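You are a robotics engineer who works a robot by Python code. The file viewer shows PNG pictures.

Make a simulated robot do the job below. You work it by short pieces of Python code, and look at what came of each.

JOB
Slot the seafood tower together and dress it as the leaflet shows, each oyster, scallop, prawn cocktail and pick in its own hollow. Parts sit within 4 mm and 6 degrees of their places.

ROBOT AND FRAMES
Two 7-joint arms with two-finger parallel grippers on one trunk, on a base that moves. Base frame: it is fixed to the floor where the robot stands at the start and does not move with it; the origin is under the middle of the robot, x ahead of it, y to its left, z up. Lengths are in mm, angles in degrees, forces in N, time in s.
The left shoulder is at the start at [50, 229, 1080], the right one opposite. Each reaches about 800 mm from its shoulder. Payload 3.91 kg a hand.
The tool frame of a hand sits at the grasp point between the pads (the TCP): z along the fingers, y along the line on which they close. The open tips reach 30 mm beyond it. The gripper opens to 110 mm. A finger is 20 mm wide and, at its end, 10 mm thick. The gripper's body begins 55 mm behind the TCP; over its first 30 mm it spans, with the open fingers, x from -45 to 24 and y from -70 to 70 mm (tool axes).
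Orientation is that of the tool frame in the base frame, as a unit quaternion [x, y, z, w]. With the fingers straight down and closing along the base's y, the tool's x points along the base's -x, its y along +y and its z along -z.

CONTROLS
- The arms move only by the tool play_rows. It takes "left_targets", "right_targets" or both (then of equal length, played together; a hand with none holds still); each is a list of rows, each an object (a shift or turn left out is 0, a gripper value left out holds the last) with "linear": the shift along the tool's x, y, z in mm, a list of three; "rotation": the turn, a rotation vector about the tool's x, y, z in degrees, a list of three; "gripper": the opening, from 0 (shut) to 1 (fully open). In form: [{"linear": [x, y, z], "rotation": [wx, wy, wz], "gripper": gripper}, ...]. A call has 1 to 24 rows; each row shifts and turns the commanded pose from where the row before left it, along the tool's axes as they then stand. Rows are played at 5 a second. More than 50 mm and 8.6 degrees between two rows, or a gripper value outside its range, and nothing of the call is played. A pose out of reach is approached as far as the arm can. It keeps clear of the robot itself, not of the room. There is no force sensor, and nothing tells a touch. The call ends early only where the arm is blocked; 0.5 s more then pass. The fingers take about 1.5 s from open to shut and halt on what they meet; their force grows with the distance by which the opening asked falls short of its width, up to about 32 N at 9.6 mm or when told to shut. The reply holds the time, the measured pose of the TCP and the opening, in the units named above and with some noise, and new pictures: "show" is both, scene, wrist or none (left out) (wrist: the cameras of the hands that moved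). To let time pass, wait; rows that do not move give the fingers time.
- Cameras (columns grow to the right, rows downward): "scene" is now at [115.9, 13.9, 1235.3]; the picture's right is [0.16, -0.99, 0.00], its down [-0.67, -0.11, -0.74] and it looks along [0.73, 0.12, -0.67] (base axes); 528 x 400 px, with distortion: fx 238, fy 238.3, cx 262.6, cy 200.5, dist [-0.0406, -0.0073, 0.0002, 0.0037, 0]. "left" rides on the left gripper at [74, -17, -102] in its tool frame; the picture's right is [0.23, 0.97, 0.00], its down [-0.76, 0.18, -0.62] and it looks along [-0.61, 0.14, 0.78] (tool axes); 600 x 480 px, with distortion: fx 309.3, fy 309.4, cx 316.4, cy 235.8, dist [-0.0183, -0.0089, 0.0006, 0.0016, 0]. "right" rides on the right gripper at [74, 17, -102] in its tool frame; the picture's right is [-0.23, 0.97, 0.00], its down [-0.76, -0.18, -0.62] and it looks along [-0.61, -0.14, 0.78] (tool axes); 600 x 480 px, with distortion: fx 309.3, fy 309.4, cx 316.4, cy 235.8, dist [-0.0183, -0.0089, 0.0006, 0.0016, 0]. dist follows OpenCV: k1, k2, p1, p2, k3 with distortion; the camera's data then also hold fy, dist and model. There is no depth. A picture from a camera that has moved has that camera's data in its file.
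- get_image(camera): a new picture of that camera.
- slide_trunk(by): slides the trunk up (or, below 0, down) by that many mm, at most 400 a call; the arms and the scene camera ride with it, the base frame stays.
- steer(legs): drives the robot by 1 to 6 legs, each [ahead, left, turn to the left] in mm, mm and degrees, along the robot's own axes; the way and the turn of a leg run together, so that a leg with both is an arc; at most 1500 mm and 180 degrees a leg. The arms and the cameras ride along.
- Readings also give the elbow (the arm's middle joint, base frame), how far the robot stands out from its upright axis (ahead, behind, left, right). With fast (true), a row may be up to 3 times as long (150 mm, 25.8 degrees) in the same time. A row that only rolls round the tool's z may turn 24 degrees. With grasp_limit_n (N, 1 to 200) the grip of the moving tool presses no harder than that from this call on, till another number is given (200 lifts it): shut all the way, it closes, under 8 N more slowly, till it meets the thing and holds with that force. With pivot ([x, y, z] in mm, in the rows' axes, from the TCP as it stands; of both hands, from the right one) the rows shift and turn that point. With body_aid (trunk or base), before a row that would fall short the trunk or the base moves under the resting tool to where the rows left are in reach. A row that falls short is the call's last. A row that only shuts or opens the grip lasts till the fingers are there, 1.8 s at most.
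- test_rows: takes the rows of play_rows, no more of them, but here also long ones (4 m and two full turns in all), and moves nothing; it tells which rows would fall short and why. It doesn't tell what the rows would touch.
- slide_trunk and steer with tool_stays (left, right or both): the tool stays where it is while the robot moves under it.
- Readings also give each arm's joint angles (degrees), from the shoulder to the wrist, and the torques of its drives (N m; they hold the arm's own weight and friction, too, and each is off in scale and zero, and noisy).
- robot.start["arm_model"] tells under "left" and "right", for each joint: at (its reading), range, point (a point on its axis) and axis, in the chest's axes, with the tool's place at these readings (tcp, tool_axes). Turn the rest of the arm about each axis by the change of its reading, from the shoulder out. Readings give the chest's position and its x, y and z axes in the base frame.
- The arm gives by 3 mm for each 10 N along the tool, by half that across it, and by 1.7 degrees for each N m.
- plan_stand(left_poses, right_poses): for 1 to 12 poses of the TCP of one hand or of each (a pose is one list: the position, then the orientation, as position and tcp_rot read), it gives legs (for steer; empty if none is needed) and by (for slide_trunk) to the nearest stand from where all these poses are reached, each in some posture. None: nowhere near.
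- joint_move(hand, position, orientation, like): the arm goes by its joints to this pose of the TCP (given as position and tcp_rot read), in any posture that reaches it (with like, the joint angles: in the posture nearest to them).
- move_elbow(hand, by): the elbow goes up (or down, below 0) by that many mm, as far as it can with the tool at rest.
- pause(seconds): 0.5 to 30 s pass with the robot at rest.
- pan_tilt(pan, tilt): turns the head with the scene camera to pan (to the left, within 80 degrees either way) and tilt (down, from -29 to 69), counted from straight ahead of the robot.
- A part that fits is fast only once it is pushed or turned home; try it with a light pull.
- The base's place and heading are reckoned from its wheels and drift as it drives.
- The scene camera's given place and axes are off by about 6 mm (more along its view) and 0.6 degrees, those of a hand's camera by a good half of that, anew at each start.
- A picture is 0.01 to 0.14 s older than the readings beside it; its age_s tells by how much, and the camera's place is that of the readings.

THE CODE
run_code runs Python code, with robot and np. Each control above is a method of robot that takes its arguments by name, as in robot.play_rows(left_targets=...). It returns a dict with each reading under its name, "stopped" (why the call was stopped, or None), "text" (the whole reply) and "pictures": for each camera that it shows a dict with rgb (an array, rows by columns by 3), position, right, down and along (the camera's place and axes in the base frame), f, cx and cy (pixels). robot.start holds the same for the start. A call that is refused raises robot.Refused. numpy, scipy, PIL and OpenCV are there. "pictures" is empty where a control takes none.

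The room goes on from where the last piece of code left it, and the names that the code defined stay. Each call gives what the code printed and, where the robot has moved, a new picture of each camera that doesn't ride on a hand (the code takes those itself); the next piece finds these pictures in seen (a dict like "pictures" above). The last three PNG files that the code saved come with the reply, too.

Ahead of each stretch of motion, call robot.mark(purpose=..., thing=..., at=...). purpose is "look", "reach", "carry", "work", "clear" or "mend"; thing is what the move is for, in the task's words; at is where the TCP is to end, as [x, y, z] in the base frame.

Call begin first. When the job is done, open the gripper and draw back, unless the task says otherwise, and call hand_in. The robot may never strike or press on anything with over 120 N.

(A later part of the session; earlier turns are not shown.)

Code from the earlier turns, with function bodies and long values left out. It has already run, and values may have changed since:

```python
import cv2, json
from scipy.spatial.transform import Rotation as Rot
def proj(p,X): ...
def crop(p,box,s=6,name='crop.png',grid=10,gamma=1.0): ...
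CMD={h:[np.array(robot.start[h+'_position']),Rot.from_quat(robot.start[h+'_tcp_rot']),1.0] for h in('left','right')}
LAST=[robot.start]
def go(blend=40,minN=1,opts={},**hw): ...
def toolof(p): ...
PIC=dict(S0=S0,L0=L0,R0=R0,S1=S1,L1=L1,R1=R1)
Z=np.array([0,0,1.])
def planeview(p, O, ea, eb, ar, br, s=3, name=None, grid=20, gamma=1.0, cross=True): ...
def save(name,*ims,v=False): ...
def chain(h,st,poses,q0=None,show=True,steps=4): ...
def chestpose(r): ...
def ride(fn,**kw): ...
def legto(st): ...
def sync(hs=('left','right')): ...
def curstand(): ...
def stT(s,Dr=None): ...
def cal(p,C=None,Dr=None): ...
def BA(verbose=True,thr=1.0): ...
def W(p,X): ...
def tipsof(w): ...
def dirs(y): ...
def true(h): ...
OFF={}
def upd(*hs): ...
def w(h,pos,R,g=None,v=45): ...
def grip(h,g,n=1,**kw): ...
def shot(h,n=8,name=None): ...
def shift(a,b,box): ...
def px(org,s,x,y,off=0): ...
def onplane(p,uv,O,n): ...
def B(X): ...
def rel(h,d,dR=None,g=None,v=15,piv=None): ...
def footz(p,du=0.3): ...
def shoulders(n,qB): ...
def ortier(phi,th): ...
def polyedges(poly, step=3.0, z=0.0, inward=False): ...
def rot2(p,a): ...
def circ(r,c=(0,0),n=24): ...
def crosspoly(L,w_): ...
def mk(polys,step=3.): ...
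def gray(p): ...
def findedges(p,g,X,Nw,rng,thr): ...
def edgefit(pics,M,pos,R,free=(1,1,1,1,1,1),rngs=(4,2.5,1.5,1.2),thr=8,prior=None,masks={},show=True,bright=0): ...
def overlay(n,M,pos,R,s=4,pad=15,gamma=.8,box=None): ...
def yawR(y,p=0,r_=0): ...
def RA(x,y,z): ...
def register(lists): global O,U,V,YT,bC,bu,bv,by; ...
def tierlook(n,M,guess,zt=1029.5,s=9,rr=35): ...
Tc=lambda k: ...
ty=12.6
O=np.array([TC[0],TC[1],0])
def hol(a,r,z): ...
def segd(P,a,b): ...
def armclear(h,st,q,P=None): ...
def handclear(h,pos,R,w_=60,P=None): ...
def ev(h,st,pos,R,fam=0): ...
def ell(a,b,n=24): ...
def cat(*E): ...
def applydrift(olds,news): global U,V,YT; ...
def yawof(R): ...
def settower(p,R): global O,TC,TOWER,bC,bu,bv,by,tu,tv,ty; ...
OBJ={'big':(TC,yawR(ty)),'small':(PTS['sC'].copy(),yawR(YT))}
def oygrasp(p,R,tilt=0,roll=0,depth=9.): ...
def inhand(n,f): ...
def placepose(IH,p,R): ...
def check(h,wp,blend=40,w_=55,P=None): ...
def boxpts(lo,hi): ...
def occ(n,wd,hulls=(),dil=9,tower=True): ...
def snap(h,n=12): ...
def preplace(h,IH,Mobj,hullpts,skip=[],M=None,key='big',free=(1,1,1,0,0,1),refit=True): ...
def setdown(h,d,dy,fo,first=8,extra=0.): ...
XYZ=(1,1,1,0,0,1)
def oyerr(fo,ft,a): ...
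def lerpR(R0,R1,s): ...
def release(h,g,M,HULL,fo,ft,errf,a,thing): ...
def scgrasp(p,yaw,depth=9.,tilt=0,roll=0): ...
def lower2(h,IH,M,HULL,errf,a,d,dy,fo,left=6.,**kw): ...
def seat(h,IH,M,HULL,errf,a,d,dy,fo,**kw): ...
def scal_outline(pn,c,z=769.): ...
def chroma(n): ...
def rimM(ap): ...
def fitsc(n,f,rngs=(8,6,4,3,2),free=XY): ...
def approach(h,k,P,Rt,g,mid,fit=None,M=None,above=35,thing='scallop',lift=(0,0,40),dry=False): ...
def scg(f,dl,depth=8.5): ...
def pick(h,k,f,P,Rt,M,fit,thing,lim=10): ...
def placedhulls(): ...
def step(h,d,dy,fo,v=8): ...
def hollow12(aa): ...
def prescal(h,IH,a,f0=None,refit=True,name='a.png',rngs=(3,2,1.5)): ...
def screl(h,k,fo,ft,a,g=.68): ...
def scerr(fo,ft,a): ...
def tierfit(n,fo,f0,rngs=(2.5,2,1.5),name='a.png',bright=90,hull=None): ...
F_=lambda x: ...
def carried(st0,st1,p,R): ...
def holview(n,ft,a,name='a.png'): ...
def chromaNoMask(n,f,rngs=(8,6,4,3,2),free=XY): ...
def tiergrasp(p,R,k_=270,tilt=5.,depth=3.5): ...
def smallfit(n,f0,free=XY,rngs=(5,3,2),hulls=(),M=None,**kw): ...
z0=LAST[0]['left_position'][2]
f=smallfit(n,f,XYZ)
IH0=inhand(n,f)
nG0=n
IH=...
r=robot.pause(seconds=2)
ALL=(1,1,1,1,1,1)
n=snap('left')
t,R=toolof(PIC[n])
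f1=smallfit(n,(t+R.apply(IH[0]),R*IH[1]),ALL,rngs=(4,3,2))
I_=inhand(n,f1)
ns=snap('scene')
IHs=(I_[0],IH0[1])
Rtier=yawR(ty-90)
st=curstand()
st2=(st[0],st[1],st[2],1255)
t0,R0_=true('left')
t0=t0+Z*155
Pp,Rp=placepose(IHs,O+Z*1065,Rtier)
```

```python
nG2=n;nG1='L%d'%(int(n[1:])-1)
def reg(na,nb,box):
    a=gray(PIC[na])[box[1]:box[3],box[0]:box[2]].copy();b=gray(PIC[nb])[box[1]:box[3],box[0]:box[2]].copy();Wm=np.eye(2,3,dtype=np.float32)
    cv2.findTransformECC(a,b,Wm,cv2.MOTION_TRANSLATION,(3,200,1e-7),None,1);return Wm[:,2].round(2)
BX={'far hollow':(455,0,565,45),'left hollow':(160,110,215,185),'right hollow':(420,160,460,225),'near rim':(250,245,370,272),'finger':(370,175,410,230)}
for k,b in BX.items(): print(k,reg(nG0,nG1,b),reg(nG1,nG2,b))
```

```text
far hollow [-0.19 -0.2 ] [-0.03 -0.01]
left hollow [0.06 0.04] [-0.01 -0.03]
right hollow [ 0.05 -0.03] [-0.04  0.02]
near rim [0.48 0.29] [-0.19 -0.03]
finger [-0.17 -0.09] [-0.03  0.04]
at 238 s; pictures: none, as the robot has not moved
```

```python
Pp,Rp=placepose(IHs,O+Z*1062,Rtier)
robot.mark(purpose='carry',thing='small tier',at=(Pp-Z*139.5).tolist())
ride(robot.slide_trunk,by=155)
t0,R0_=true('left');OFF['left']=(np.array([1.,4.,-8.]),Rot.from_rotvec([0,0,0],degrees=True))
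wp=[w('left',[785,400,1050],lerpR(R0_,Rp,.3),None,38),w('left',[705,100,1095],lerpR(R0_,Rp,.75),None,38),w('left',Pp+[8,50,6],Rp,None,30),w('left',Pp,Rp,None,18)]
if check('left',wp,w_=58,blend=80):
    go(blend=80,left=wp);upd('left')
    nL=snap('left');nR=snap('right');t,R=toolof(PIC[nL]);f1=smallfit(nL,(t+R.apply(IH[0]),R*IH[1]),ALL,rngs=(4,3,2));I_=inhand(nL,f1);print('IH',I_[0],I_[1].as_euler('ZYX',degrees=True))
    save('a.png',crop(cal(nL),(240,20,460,180),6,None,10,.7));save('b.png',cv2.resize(PIC[nR]['rgb'][::-1,::-1],None,fx=2,fy=2,interpolation=cv2.INTER_CUBIC))
```

```text
left t 240.6 pos [845.9, 574.1, 962.0] err [ 5.26  2.75 -7.56] rot err [-0.27 -0.3  -0.08] w 57.8 
   q [62.7, 73.2, -71.3, 31.2, 89.1, -78.7, -101.4] elb [574.3, 446.0, 1205.4] tq [9.48, 7.63, 3.85, -0.27, -0.43, -0.06, -0.12]
right t 240.6 pos [616.1, -377.2, 1120.9] err [12.44  6.35  3.01] rot err [ 0.1  -0.55  0.63] w 75.0 
   q [95.5, 55.0, -99.4, 81.5, -38.2, 67.5, 104.4] elb [258.7, -497.0, 1264.6] tq [12.65, 0.31, 8.49, 0.41, 0.71, -0.04, 0.17]
[223.7, 29.4, -23.9] [227.4, 30.5, 1250.1] [-473.0, 30.0]
hand [655. 627. 600. 574. 541. 506. 472. 438. 404. 371. 338. 301. 263. 226. 195. 167. 139. 114.  89.  67.  52.  47.  46.  48.  54.  54.] 
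arm [623. 623. 594. 568. 542. 515. 488. 461. 433. 407. 382. 360. 338. 317. 299. 282. 266. 252. 240. 230. 223. 219. 215. 211. 208. 208.] 
margin 8.0 err 0.0 q [ 89.   6. -81.  77.  83. -99. -72.]
26 every row is in reach
left t 246.7 pos [668.8, -186.8, 1090.9] err [ 7.86  2.87 -6.44] rot err [0.09 0.06 0.3 ] w 57.8 
   q [84.8, 6.3, -78.0, 77.0, 78.7, -100.9, -73.0] elb [654.6, 107.9, 1231.7] tq [17.28, -0.75, 7.4, 1.39, -0.43, -0.02, -0.09]
left true [ 669.22 -187.33 1091.74] off [ 8.27  2.34 -5.6 ] [-0.04 -0.04  0.24]
fit [ 715.57 -176.15 1062.4 ] ypr [-76.07  -1.66  -0.93] n [53] rms 0.52 bias [1.41]
IH [45.71  0.35 32.32] [ 90.05   1.53 175.41]
at 247 s; pictures: scene, a.png, b.png
```

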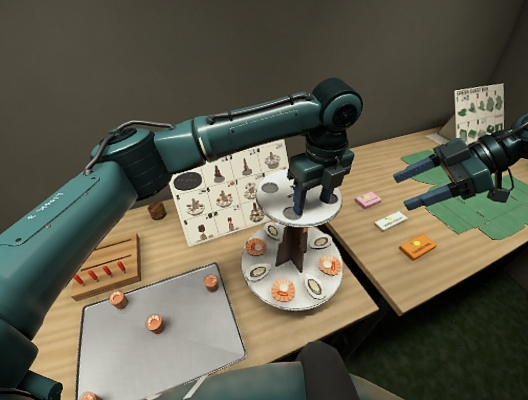

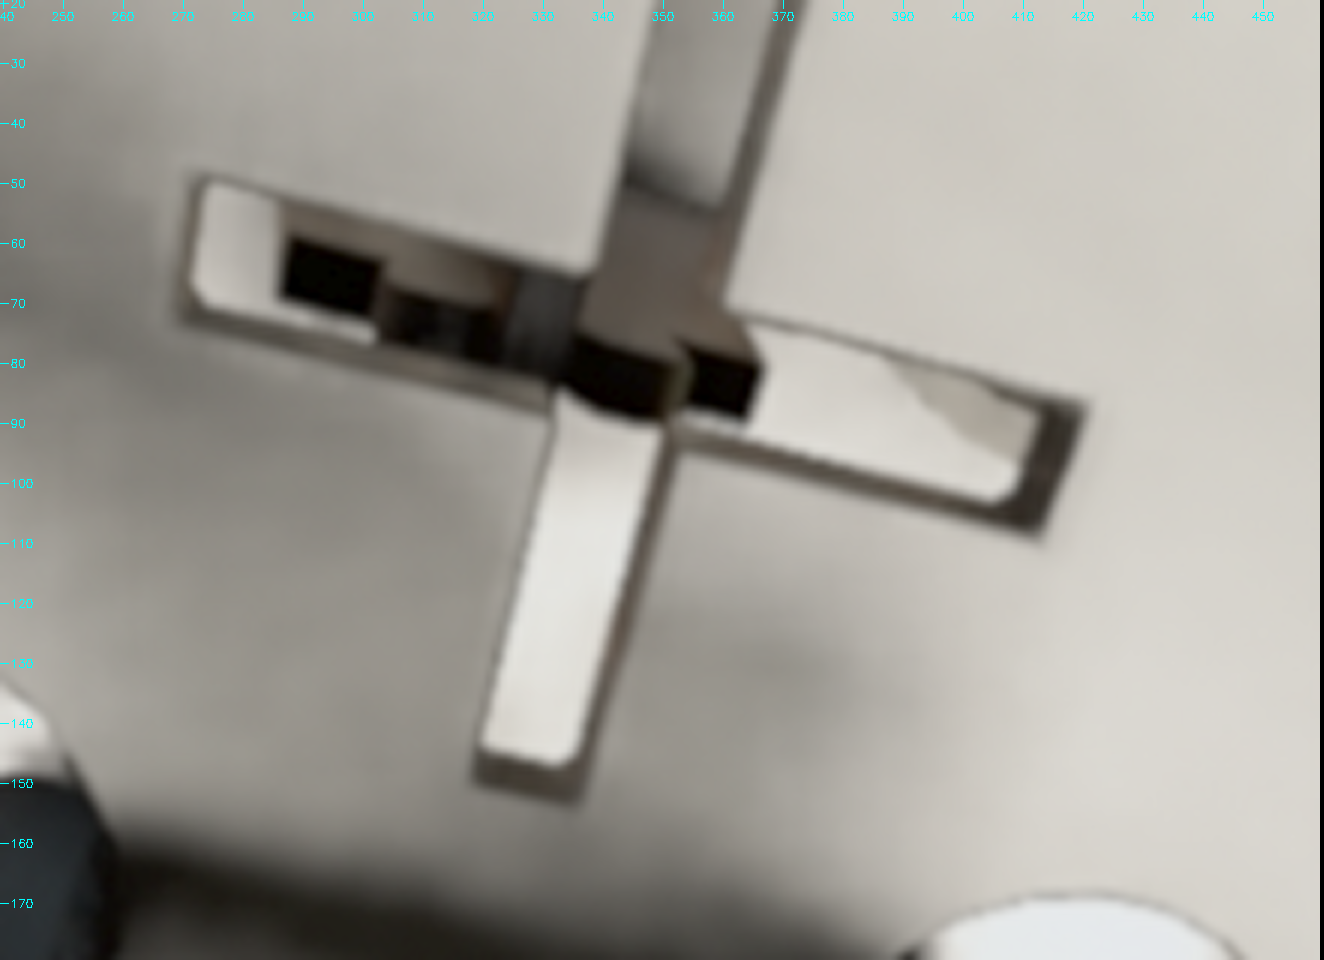

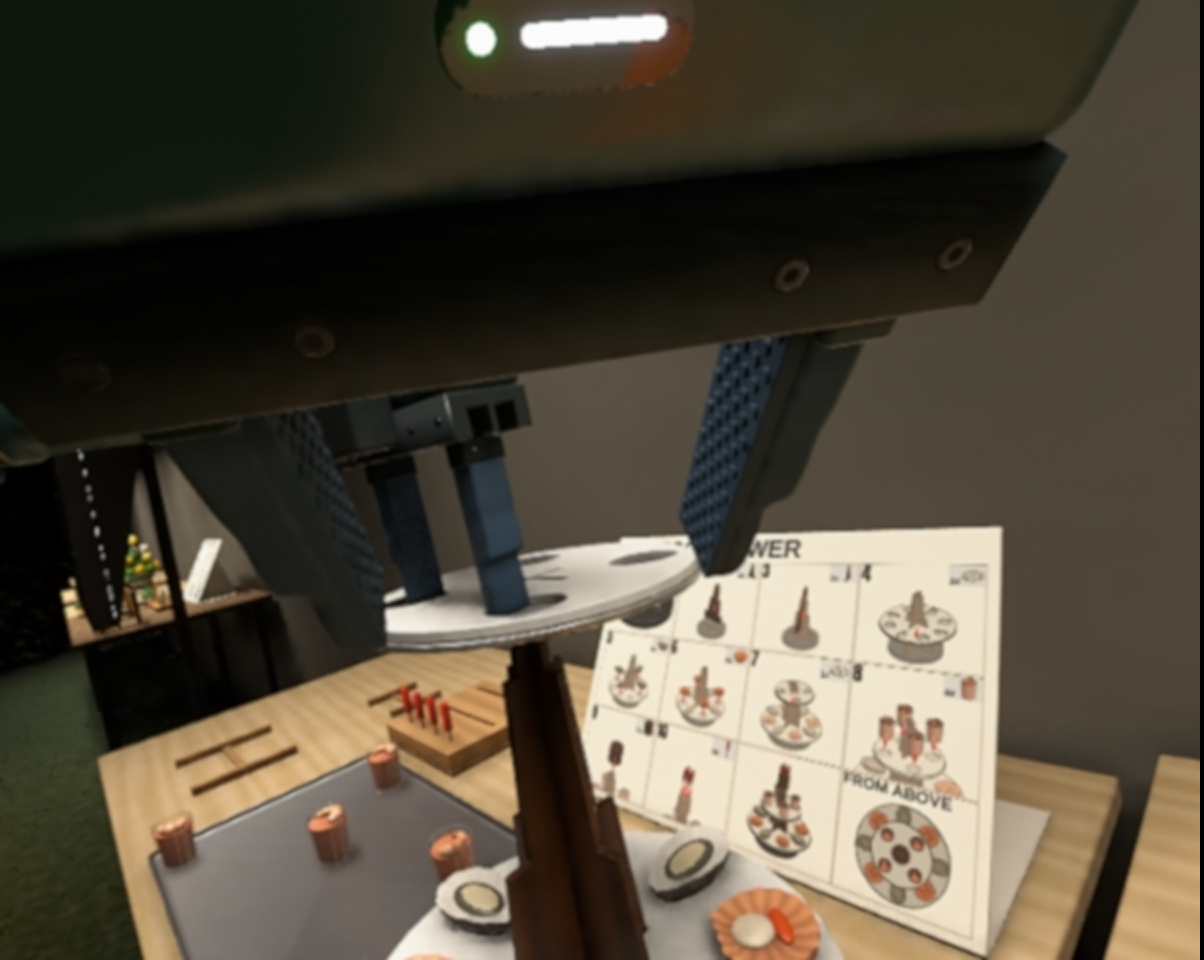

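```python
def slotview(n,zs=(1029.5,1013),name='a.png',s=10,rr=36,IH_=None):
    IH_=IH_ or IHs;t,R=toolof(PIC[n]);c=t+R.apply(IH_[0]);Rc=R*IH_[1];ex=Rc.apply([0,1,0]);ex[2]=0;ex/=np.linalg.norm(ex);ey=np.cross(ex,Z)
    print('tier',c,Rc.as_euler('ZYX',degrees=True),'up',Rc.apply(Z),'picture up',ex,'right',ey);ims=[]
    for z in zs:
        z=c[2] if z is None else z
        cz=c+Rc.apply(Z)*(z-c[2])*0;cz=np.r_[c[:2],z]
        im=planeview(cal(n),cz,ey,ex,(-rr,rr),(-rr*.6,rr*.6),s=s,grid=5,gamma=.6)
        for a_,b_ in((3,29.3),(29.3,3)): cv2.rectangle(im,(int((rr-a_)*s),int((rr*.6-b_)*s)),(int((rr+a_)*s),int((rr*.6+b_)*s)),(255,0,0),1)
        ims.append(im)
    save(name,*ims,v=True);return c,ex,ey
c,ex,ey=slotview(nL,(None,1029.5,1013),s=14)
print('expected tower at right/up',(O-c)@ey,(O-c)@ex)
save('b.png',crop(cal(nR),(290,110,380,190),12,None,10,.6)[::-1,::-1].copy())
```

```text
tier [ 715.59 -176.05 1064.43] [-76.13  -0.05   0.03] up [-0.  0.  1.] picture up [0.97 0.24 0.  ] right [ 0.24 -0.97  0.  ]
expected tower at right/up -3.1764628142206752 -6.680563116502322
at 247 s; pictures: a.png, b.png
```

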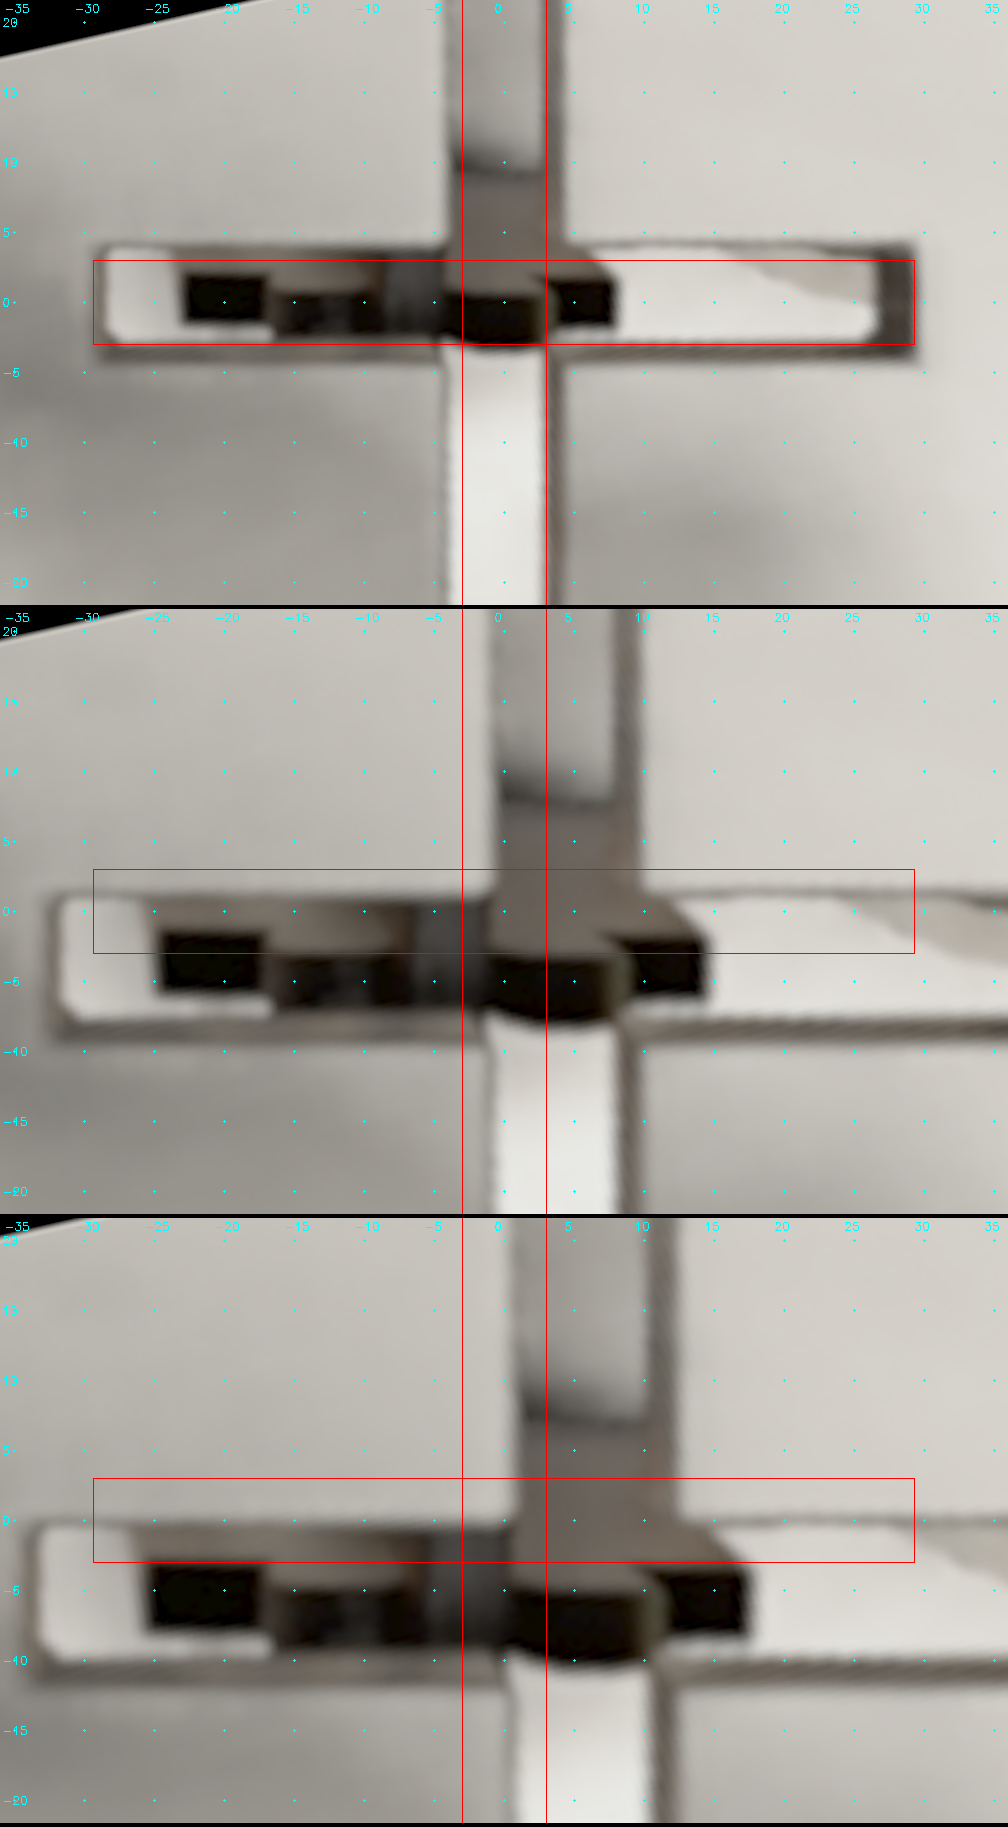

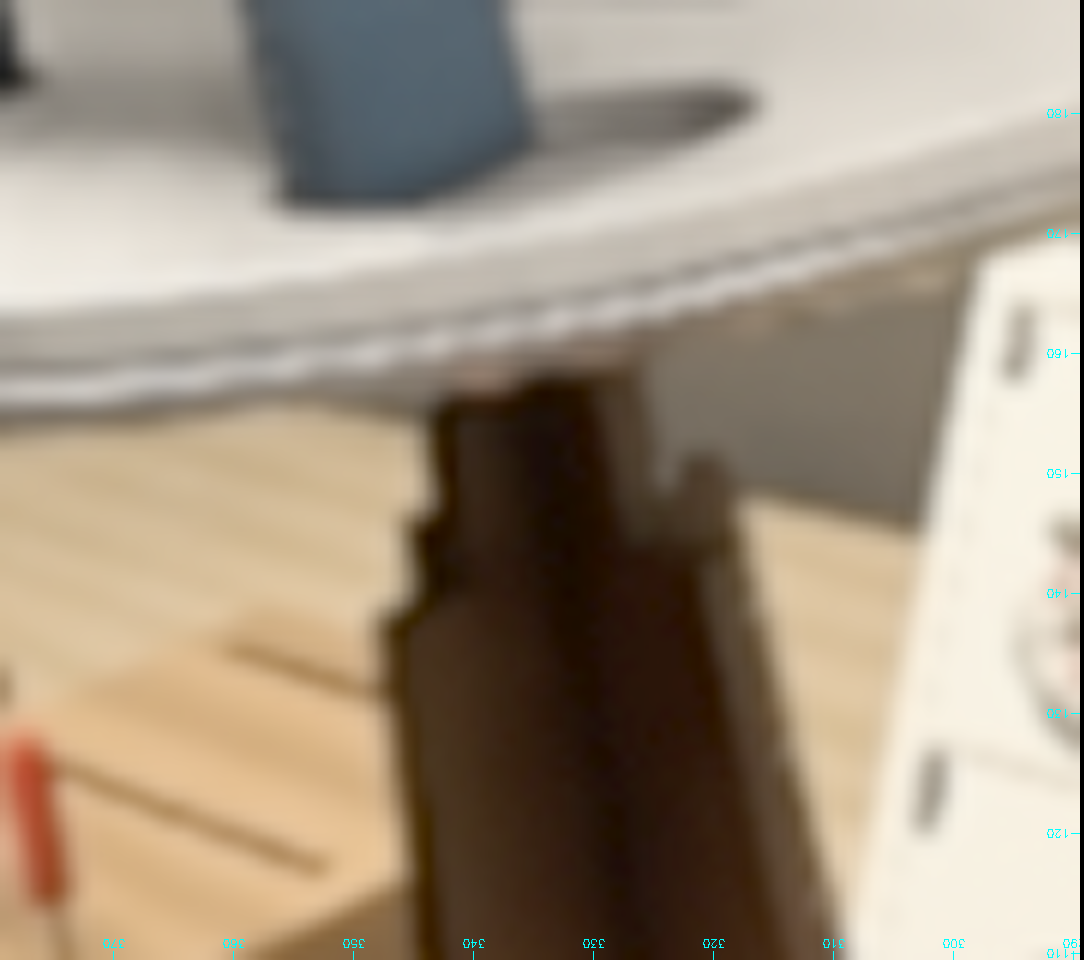

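```python
t,R=true('left');d=-4.0*ey-5.65*ex
go(blend=3,left=[rel('left',d-Z*18,Z*-.6,v=8,piv=c-t)]);upd('left')
nL=snap('left');c,ex,ey=slotview(nL,(1029.5,1013),s=16)
```

```text
left t 247.9 pos [660.0, -184.0, 1074.5] err [ 5.62  2.66 -4.84] rot err [ 0.29 -0.5   0.45] w 57.8 
   q [83.9, 7.1, -80.0, 79.6, 78.4, -99.2, -71.5] elb [653.9, 109.6, 1225.0] tq [17.57, -1.56, 7.4, 0.74, -0.37, -0.13, -0.17]
left true [ 660.94 -184.4  1073.6 ] off [ 6.55  2.26 -5.75] [ 0.03 -0.33  0.46]
tier [ 707.52 -173.4  1046.53] [-76.51  -0.05   0.33] up [-0.01 -0.    1.  ] picture up [0.97 0.23 0.  ] right [ 0.23 -0.97  0.  ]
at 248 s; pictures: scene, a.png
```

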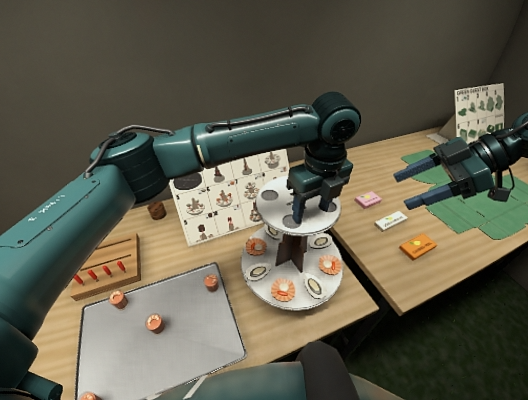

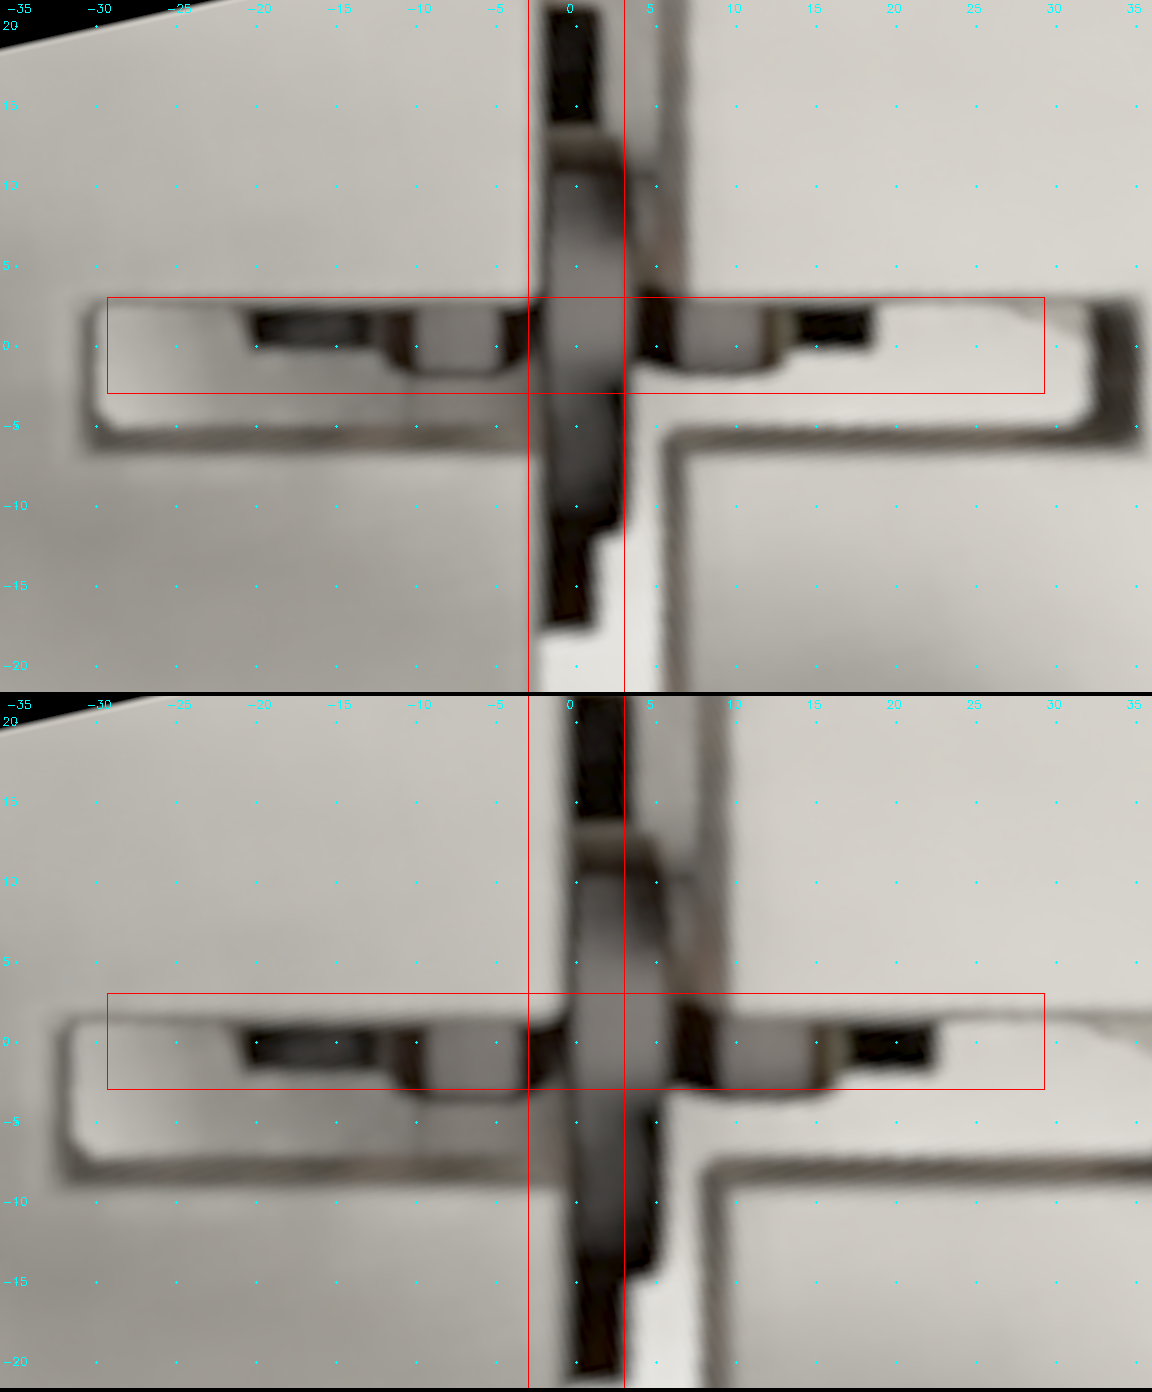

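```python
d=.8*ey+.5*ex
go(blend=2,left=[rel('left',d-Z*4,v=4),rel('left',d-Z*20,v=5)]);upd('left')
e=np.array(LAST[0]['left_position'])-CMD['left'][0]
nL=snap('left');c,ex,ey=slotview(nL,(1029.5,1013),s=16)
print({k:reg(nG2,nL,BX[k]) for k in('left hollow','finger')})
```

```text
left t 249.4 pos [660.2, -184.9, 1053.1] err [ 5.14  2.42 -6.24] rot err [ 0.27 -0.38  0.45] w 57.8 
   q [82.0, 7.2, -81.1, 79.5, 76.8, -97.4, -71.7] elb [652.9, 115.0, 1212.6] tq [17.39, -1.3, 7.41, 1.03, -0.39, -0.11, -0.11]
left true [ 662.03 -183.65 1054.45] off [ 6.97  3.67 -4.89] [ 0.12 -0.32  0.3 ]
tier [ 708.64 -172.74 1027.4 ] [-76.68   0.04   0.34] up [-0.01 -0.    1.  ] picture up [0.97 0.23 0.  ] right [ 0.23 -0.97  0.  ]
Traceback (most recent call last):
  File "code145", line 5, in <module>
    print({k:reg(nG2,nL,BX[k]) for k in('left hollow','finger')})
             ~~~^^^^^^^^^^^^^^
  File "code141", line 4, in reg
    cv2.findTransformECC(a,b,Wm,cv2.MOTION_TRANSLATION,(3,200,1e-7),None,1);return Wm[:,2].round(2)
    ~~~~~~~~~~~~~~~~~~~~^^^^^^^^^^^^^^^^^^^^^^^^^^^^^^^^^^^^^^^^^^^^^^^^^^^
cv2.error: OpenCV(4.12.0) /io/opencv/modules/video/src/ecc.cpp:574: error: (-7:Iterations do not converge) NaN encountered. in function 'findTransformECC'
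at 249 s; pictures: scene, a.png
```

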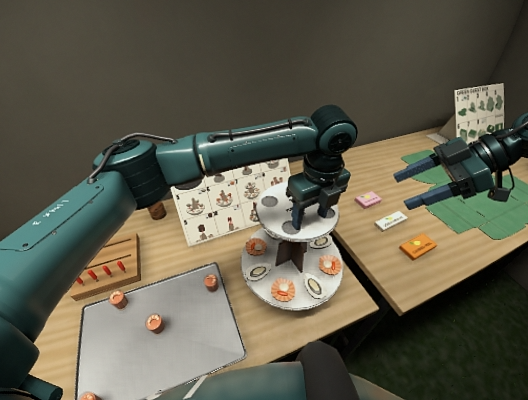

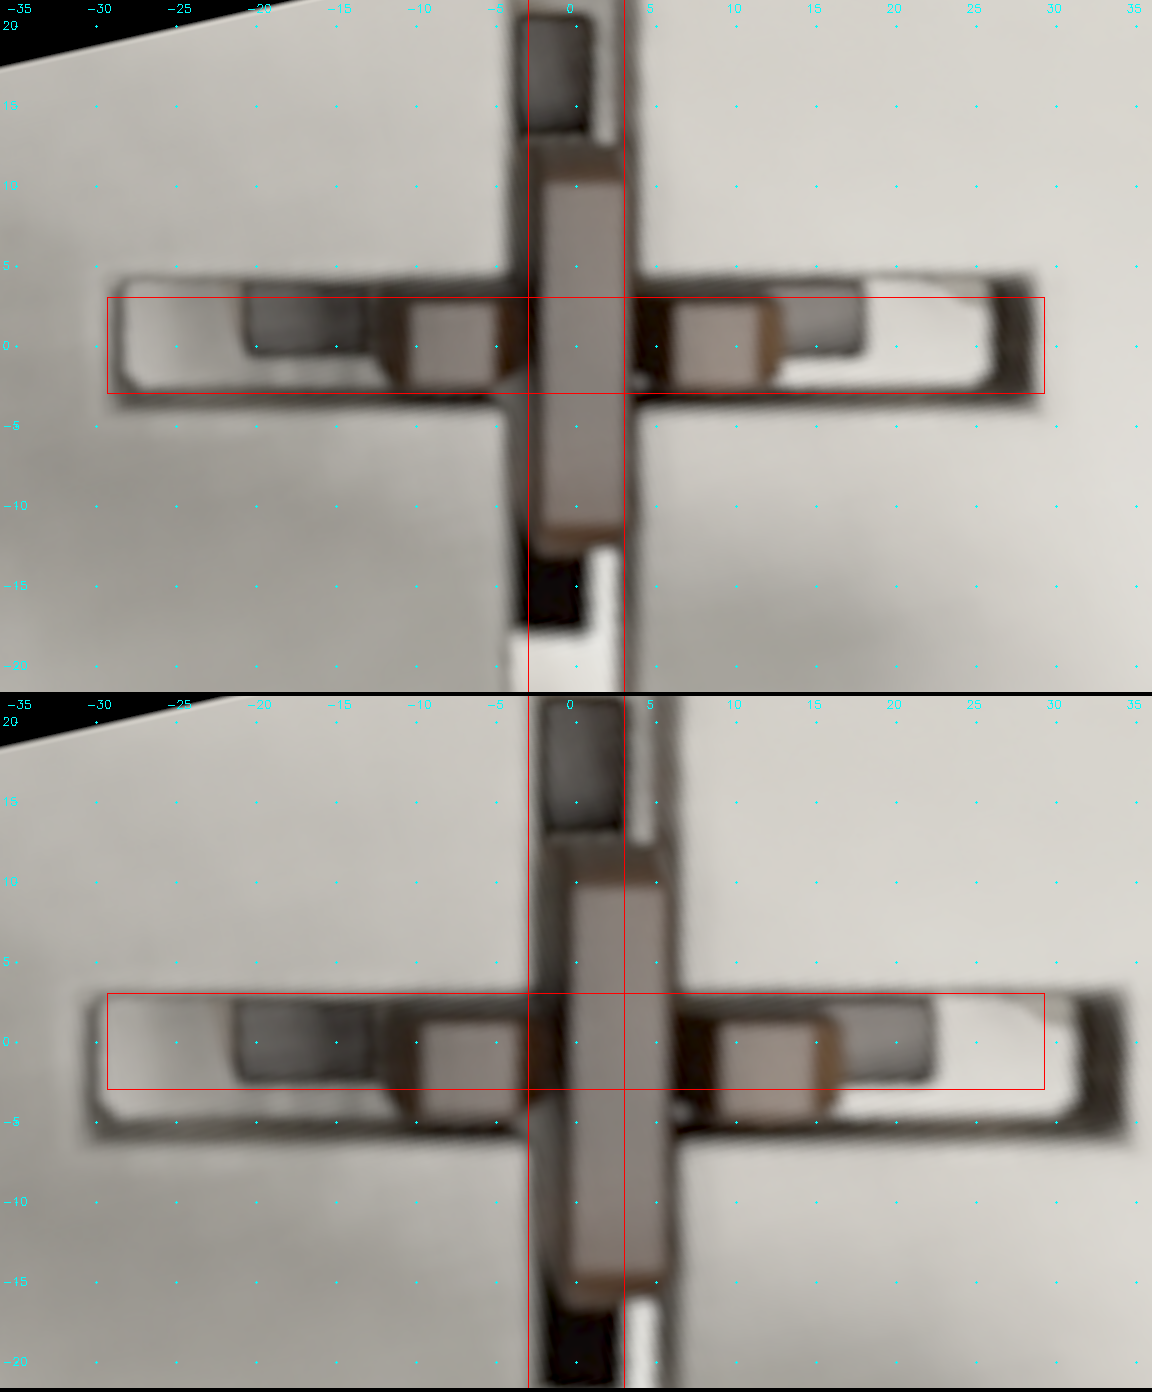

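```python
go(left=[rel('left',.3*ey-Z*45,v=8)]);upd('left')
e=np.array(LAST[0]['left_position'])-CMD['left'][0]
nL=snap('left');c,ex,ey=slotview(nL,(None,),s=16)
if e[2]<-3.5 and np.linalg.norm(c[:2]-[708.7,-173])<2.2:
    go(left=[rel('left',np.r_[(np.array([708.7,-173])-c[:2])*.6,-48],v=8)]);upd('left')
    nL=snap('left');c,ex,ey=slotview(nL,(None,),s=16,name='b.png')
nR=snap('right');save('c.png',cv2.resize(PIC[nR]['rgb'][::-1,::-1][180:,100:500],None,fx=3,fy=3,interpolation=cv2.INTER_CUBIC))
```

```text
left t 251.1 pos [661.2, -186.0, 1008.7] err [ 6.07  1.61 -5.64] rot err [ 0.27 -0.38  0.45] w 57.8 
   q [77.9, 6.9, -83.6, 78.0, 73.3, -93.4, -72.4] elb [650.7, 113.9, 1191.5] tq [17.5, -1.38, 7.34, 1.71, -0.43, -0.05, -0.12]
left true [ 662.99 -185.56 1010.04] off [ 7.86  2.05 -4.3 ] [ 0.04 -0.29  0.35]
tier [ 709.57 -174.65  982.94] [-76.63  -0.03   0.29] up [-0.01 -0.    1.  ] picture up [0.97 0.23 0.  ] right [ 0.23 -0.97  0.  ]
left t 253.3 pos [661.0, -185.0, 959.8] err [ 6.4   1.62 -6.54] rot err [ 0.18 -0.51  0.33] w 57.8 
   q [73.4, 6.7, -86.2, 76.1, 69.7, -88.9, -73.2] elb [645.1, 111.8, 1167.6] tq [17.99, -2.38, 7.34, 1.51, -0.32, -0.32, -0.07]
left true [ 660.06 -184.48  959.76] off [ 5.46  2.14 -6.58] [ 0.02 -0.28  0.33]
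tier [ 706.64 -173.59  932.65] [-76.65  -0.05   0.27] up [-0. -0.  1.] picture up [0.97 0.23 0.  ] right [ 0.23 -0.97  0.  ]
at 253 s; pictures: scene, a.png, b.png, c.png
```

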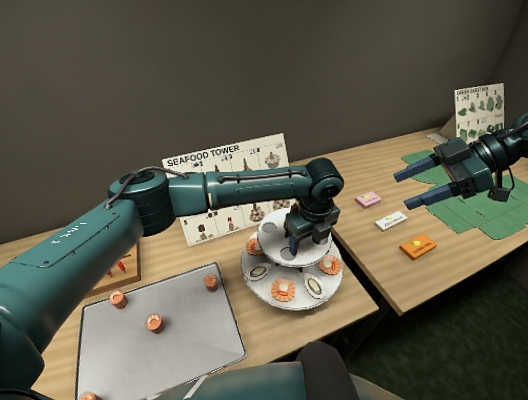

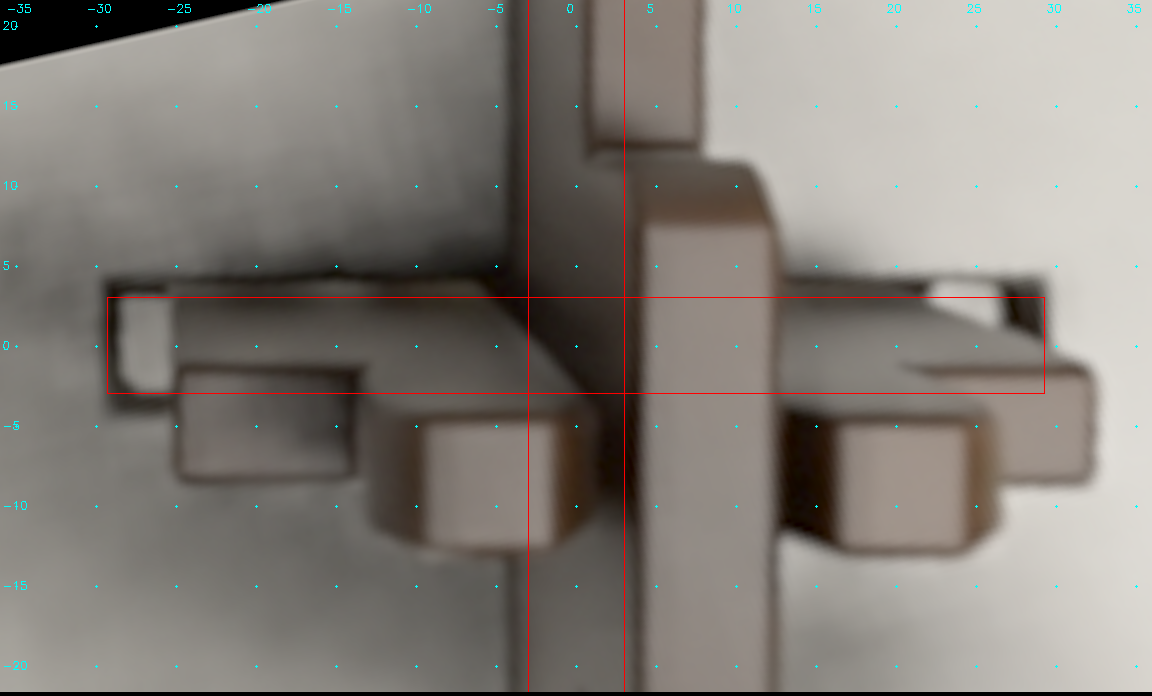

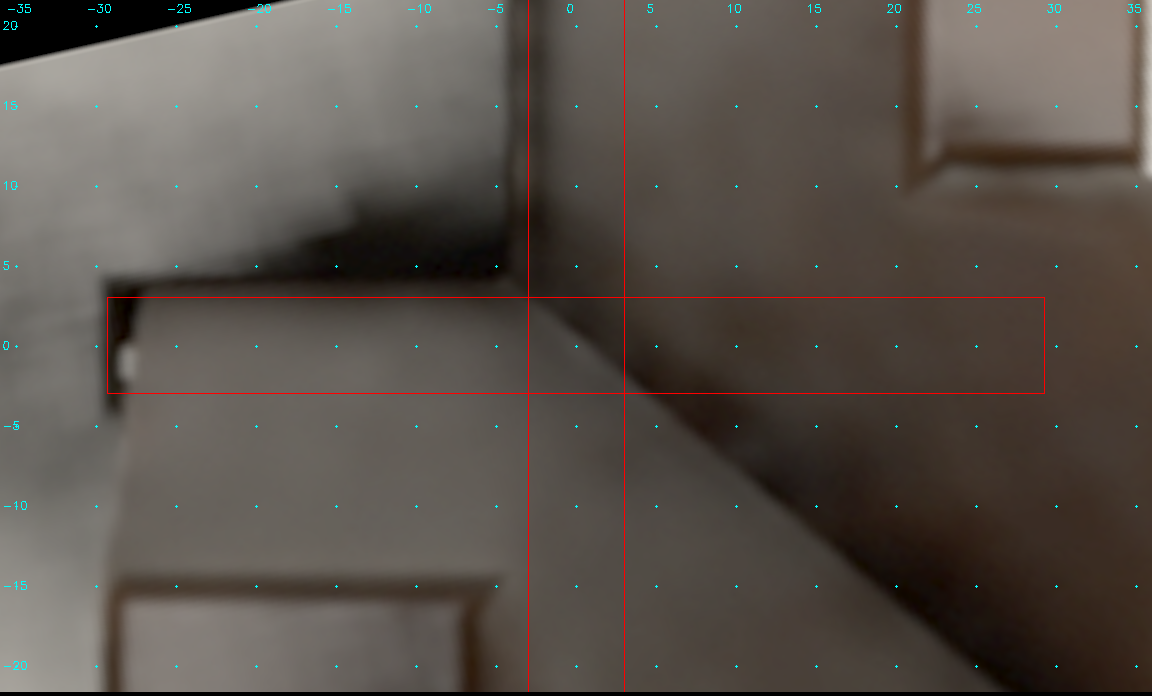

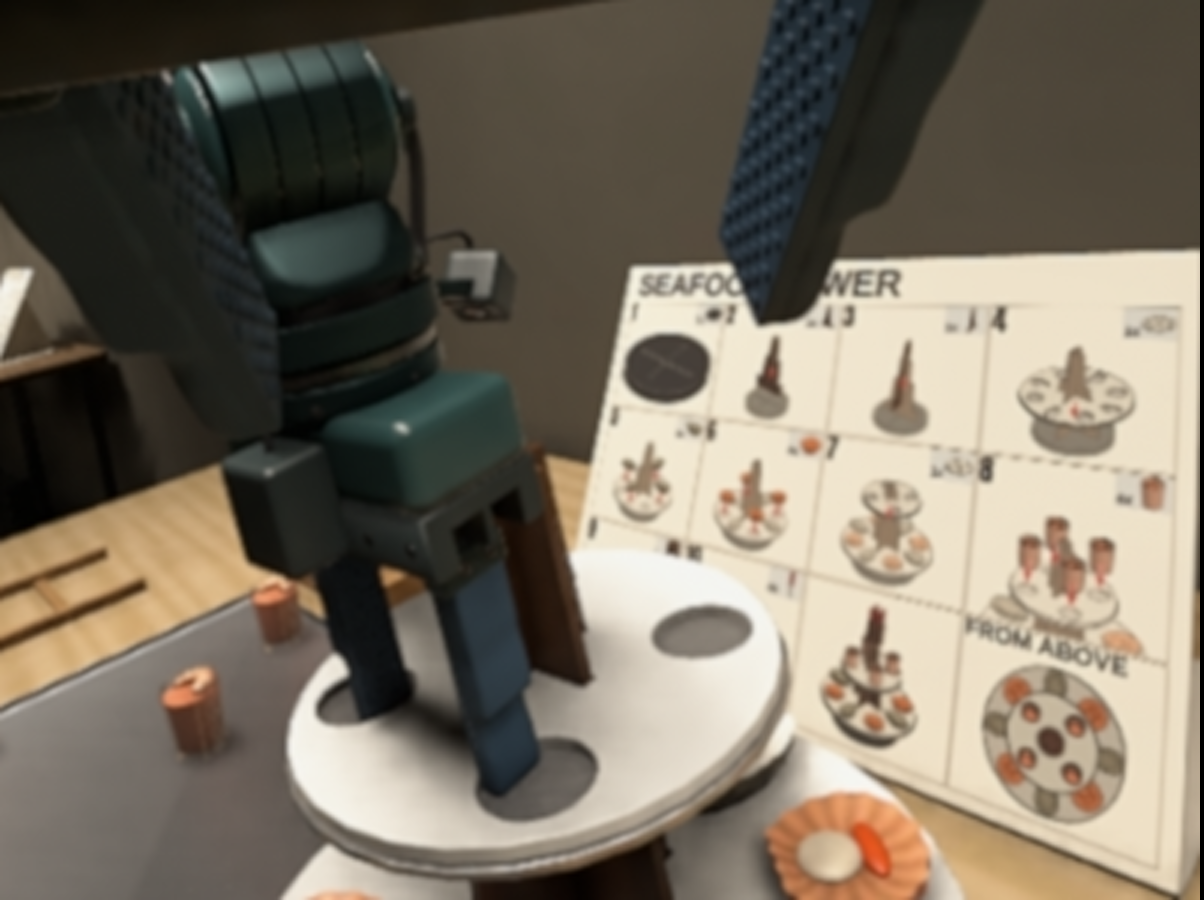

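```python
z0=LAST[0]['left_position'][2]
go(left=[rel('left',[.3,0,-11.5],v=4)]);upd('left');print('went',z0-LAST[0]['left_position'][2])
nL=snap('left');c,ex,ey=slotview(nL,(None,),s=12)
nR=snap('right');save('c.png',cv2.resize(PIC[nR]['rgb'][::-1,::-1][280:,160:420],None,fx=4,fy=4,interpolation=cv2.INTER_CUBIC))
```

```text
left t 254.4 pos [661.9, -185.2, 950.6] err [ 7.    1.42 -4.24] rot err [ 0.28 -0.38  0.34] w 57.8 
   q [72.7, 6.4, -86.9, 74.9, 69.3, -87.7, -73.7] elb [640.7, 113.3, 1163.8] tq [17.45, -1.02, 6.81, 1.53, -0.69, 0.03, -0.08]
left true [ 661.81 -183.47  950.8 ] off [ 6.91  3.15 -4.04] [ 0.04 -0.14  0.18]
went 9.199999999999932
tier [ 708.36 -172.7   923.57] [-76.8    0.01   0.14] up [-0. -0.  1.] picture up [0.97 0.23 0.  ] right [ 0.23 -0.97  0.  ]
at 254 s; pictures: scene, a.png, c.png
```

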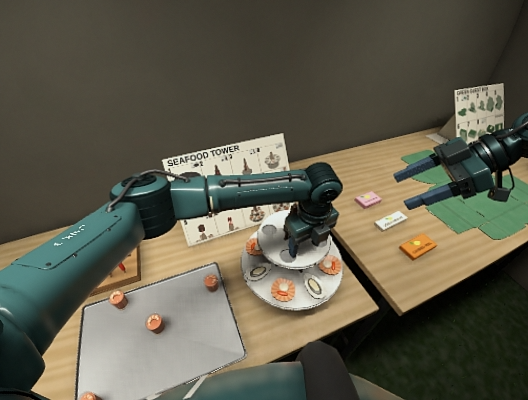

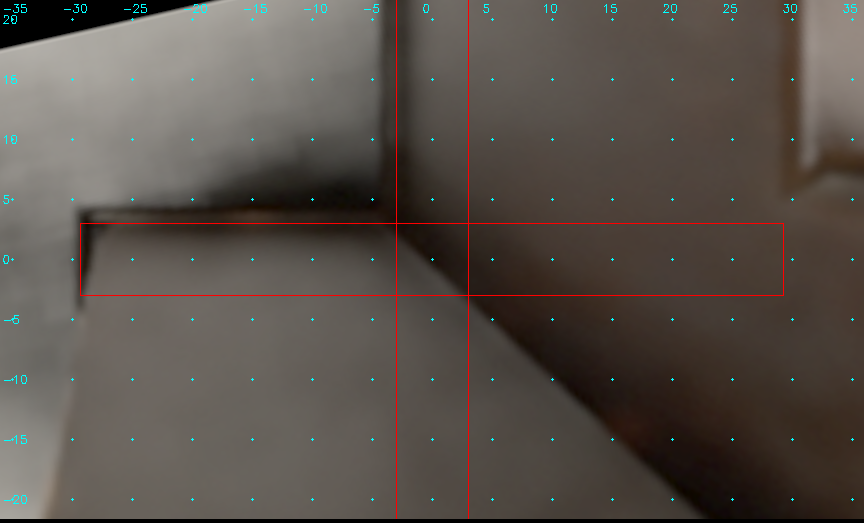

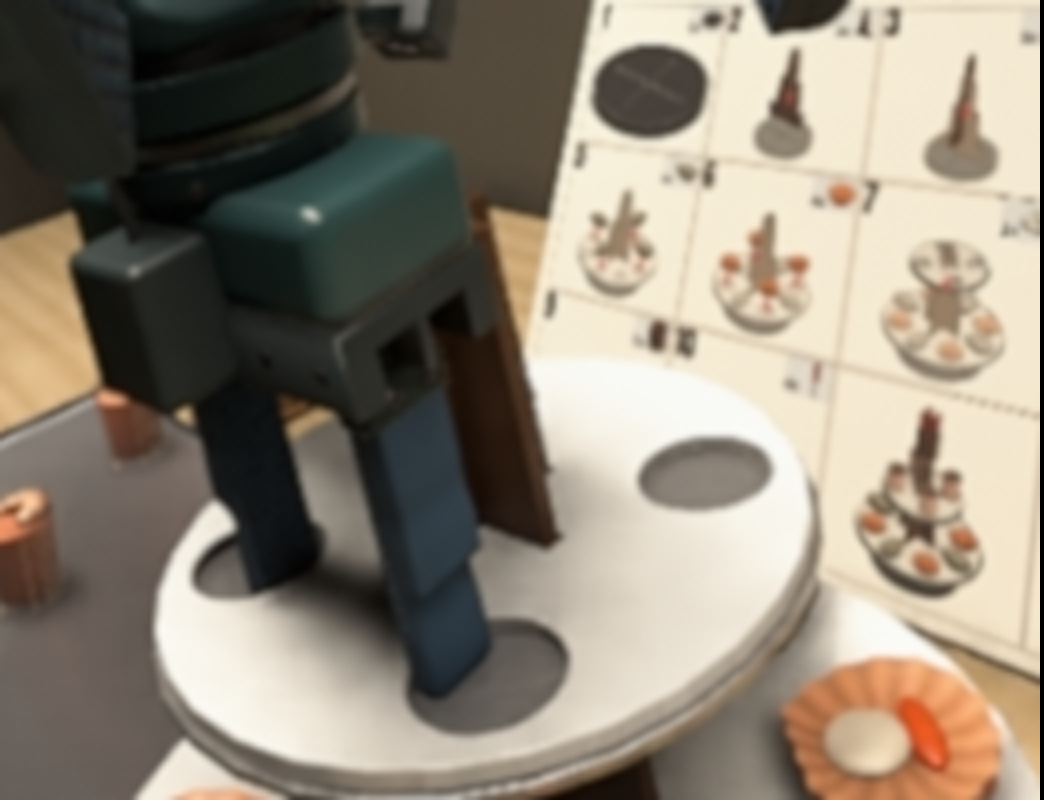

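```python
robot.mark(purpose='clear',thing='small tier',at=true('left')[0].tolist())
grip('left',.70)
nL2=snap('left');print([reg(nL,nL2,b) for b in((160,110,205,160),(260,40,300,80))])
nR=snap('right');nS=snap('scene')
MSh=mk([circ(19.9,rot2((66.3,0),aa)) for aa in(45,135,225,315)])
save('a.png',cv2.resize(PIC[nL2]['rgb'][:330],None,fx=2,fy=2,interpolation=cv2.INTER_CUBIC))
ims=[]
for k in('c1','c2','c3','c4'):
    sc=[]
    for pn in PIC:
        if pn[0]=='S' or int(pn[1:])<56: continue
        p=cal(pn);X=OBJ[k][0]*[1,1,0]+Z*803;uv=proj(p,X+np.c_[circ(24,n=8),np.zeros(8)]);t,R=toolof(PIC[pn])
        if uv[:,0].min()<0 or uv[:,0].max()>600 or uv[:,1].min()<0: continue
        if not occ(pn,75,dil=3,tower=False)(uv).all(): continue
        sc.append((round(cv2.contourArea(uv.astype(np.float32))),pn))
    sc.sort(reverse=True);print(k,OBJ[k][0].round(),sc[:5])
    ims.append(np.vstack([planeview(cal(pn),OBJ[k][0]*[1,1,0]+Z*803,[1,0,0],[0,1,0],(-35,35),(-35,35),s=5,grid=10) for s_,pn in (sc[:2]+[(0,nS)]*2)[:2]]))
save('b.png',*ims)
```

```text
left t 255.2 pos [662.3, -184.7, 950.1] err [ 7.4   1.92 -4.74] rot err [ 0.27 -0.38  0.45] w 76.6 
   q [72.7, 6.5, -87.0, 74.9, 69.3, -87.6, -73.8] elb [640.7, 113.3, 1163.8] tq [14.13, -2.01, 5.08, 1.54, 0.12, -0.27, -0.12]
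[array([-2.32,  0.36], dtype=float32), array([-0.3 ,  2.53], dtype=float32)]
c1 [703.  60. 800.] [(821, 'L56'), (281, 'R124'), (281, 'R122'), (281, 'R120'), (281, 'R115')]
c2 [626. 214. 800.] [(5678, 'L80'), (1946, 'L56'), (1567, 'L95'), (179, 'R124'), (179, 'R122')]
c3 [717. 317. 800.] [(1884, 'L56'), (103, 'R124'), (103, 'R122'), (103, 'R120'), (103, 'R115')]
c4 [487. 348. 800.] [(146, 'R124'), (146, 'R122'), (146, 'R120'), (146, 'R115'), (113, 'R105')]
at 255 s; pictures: scene, a.png, b.png
```

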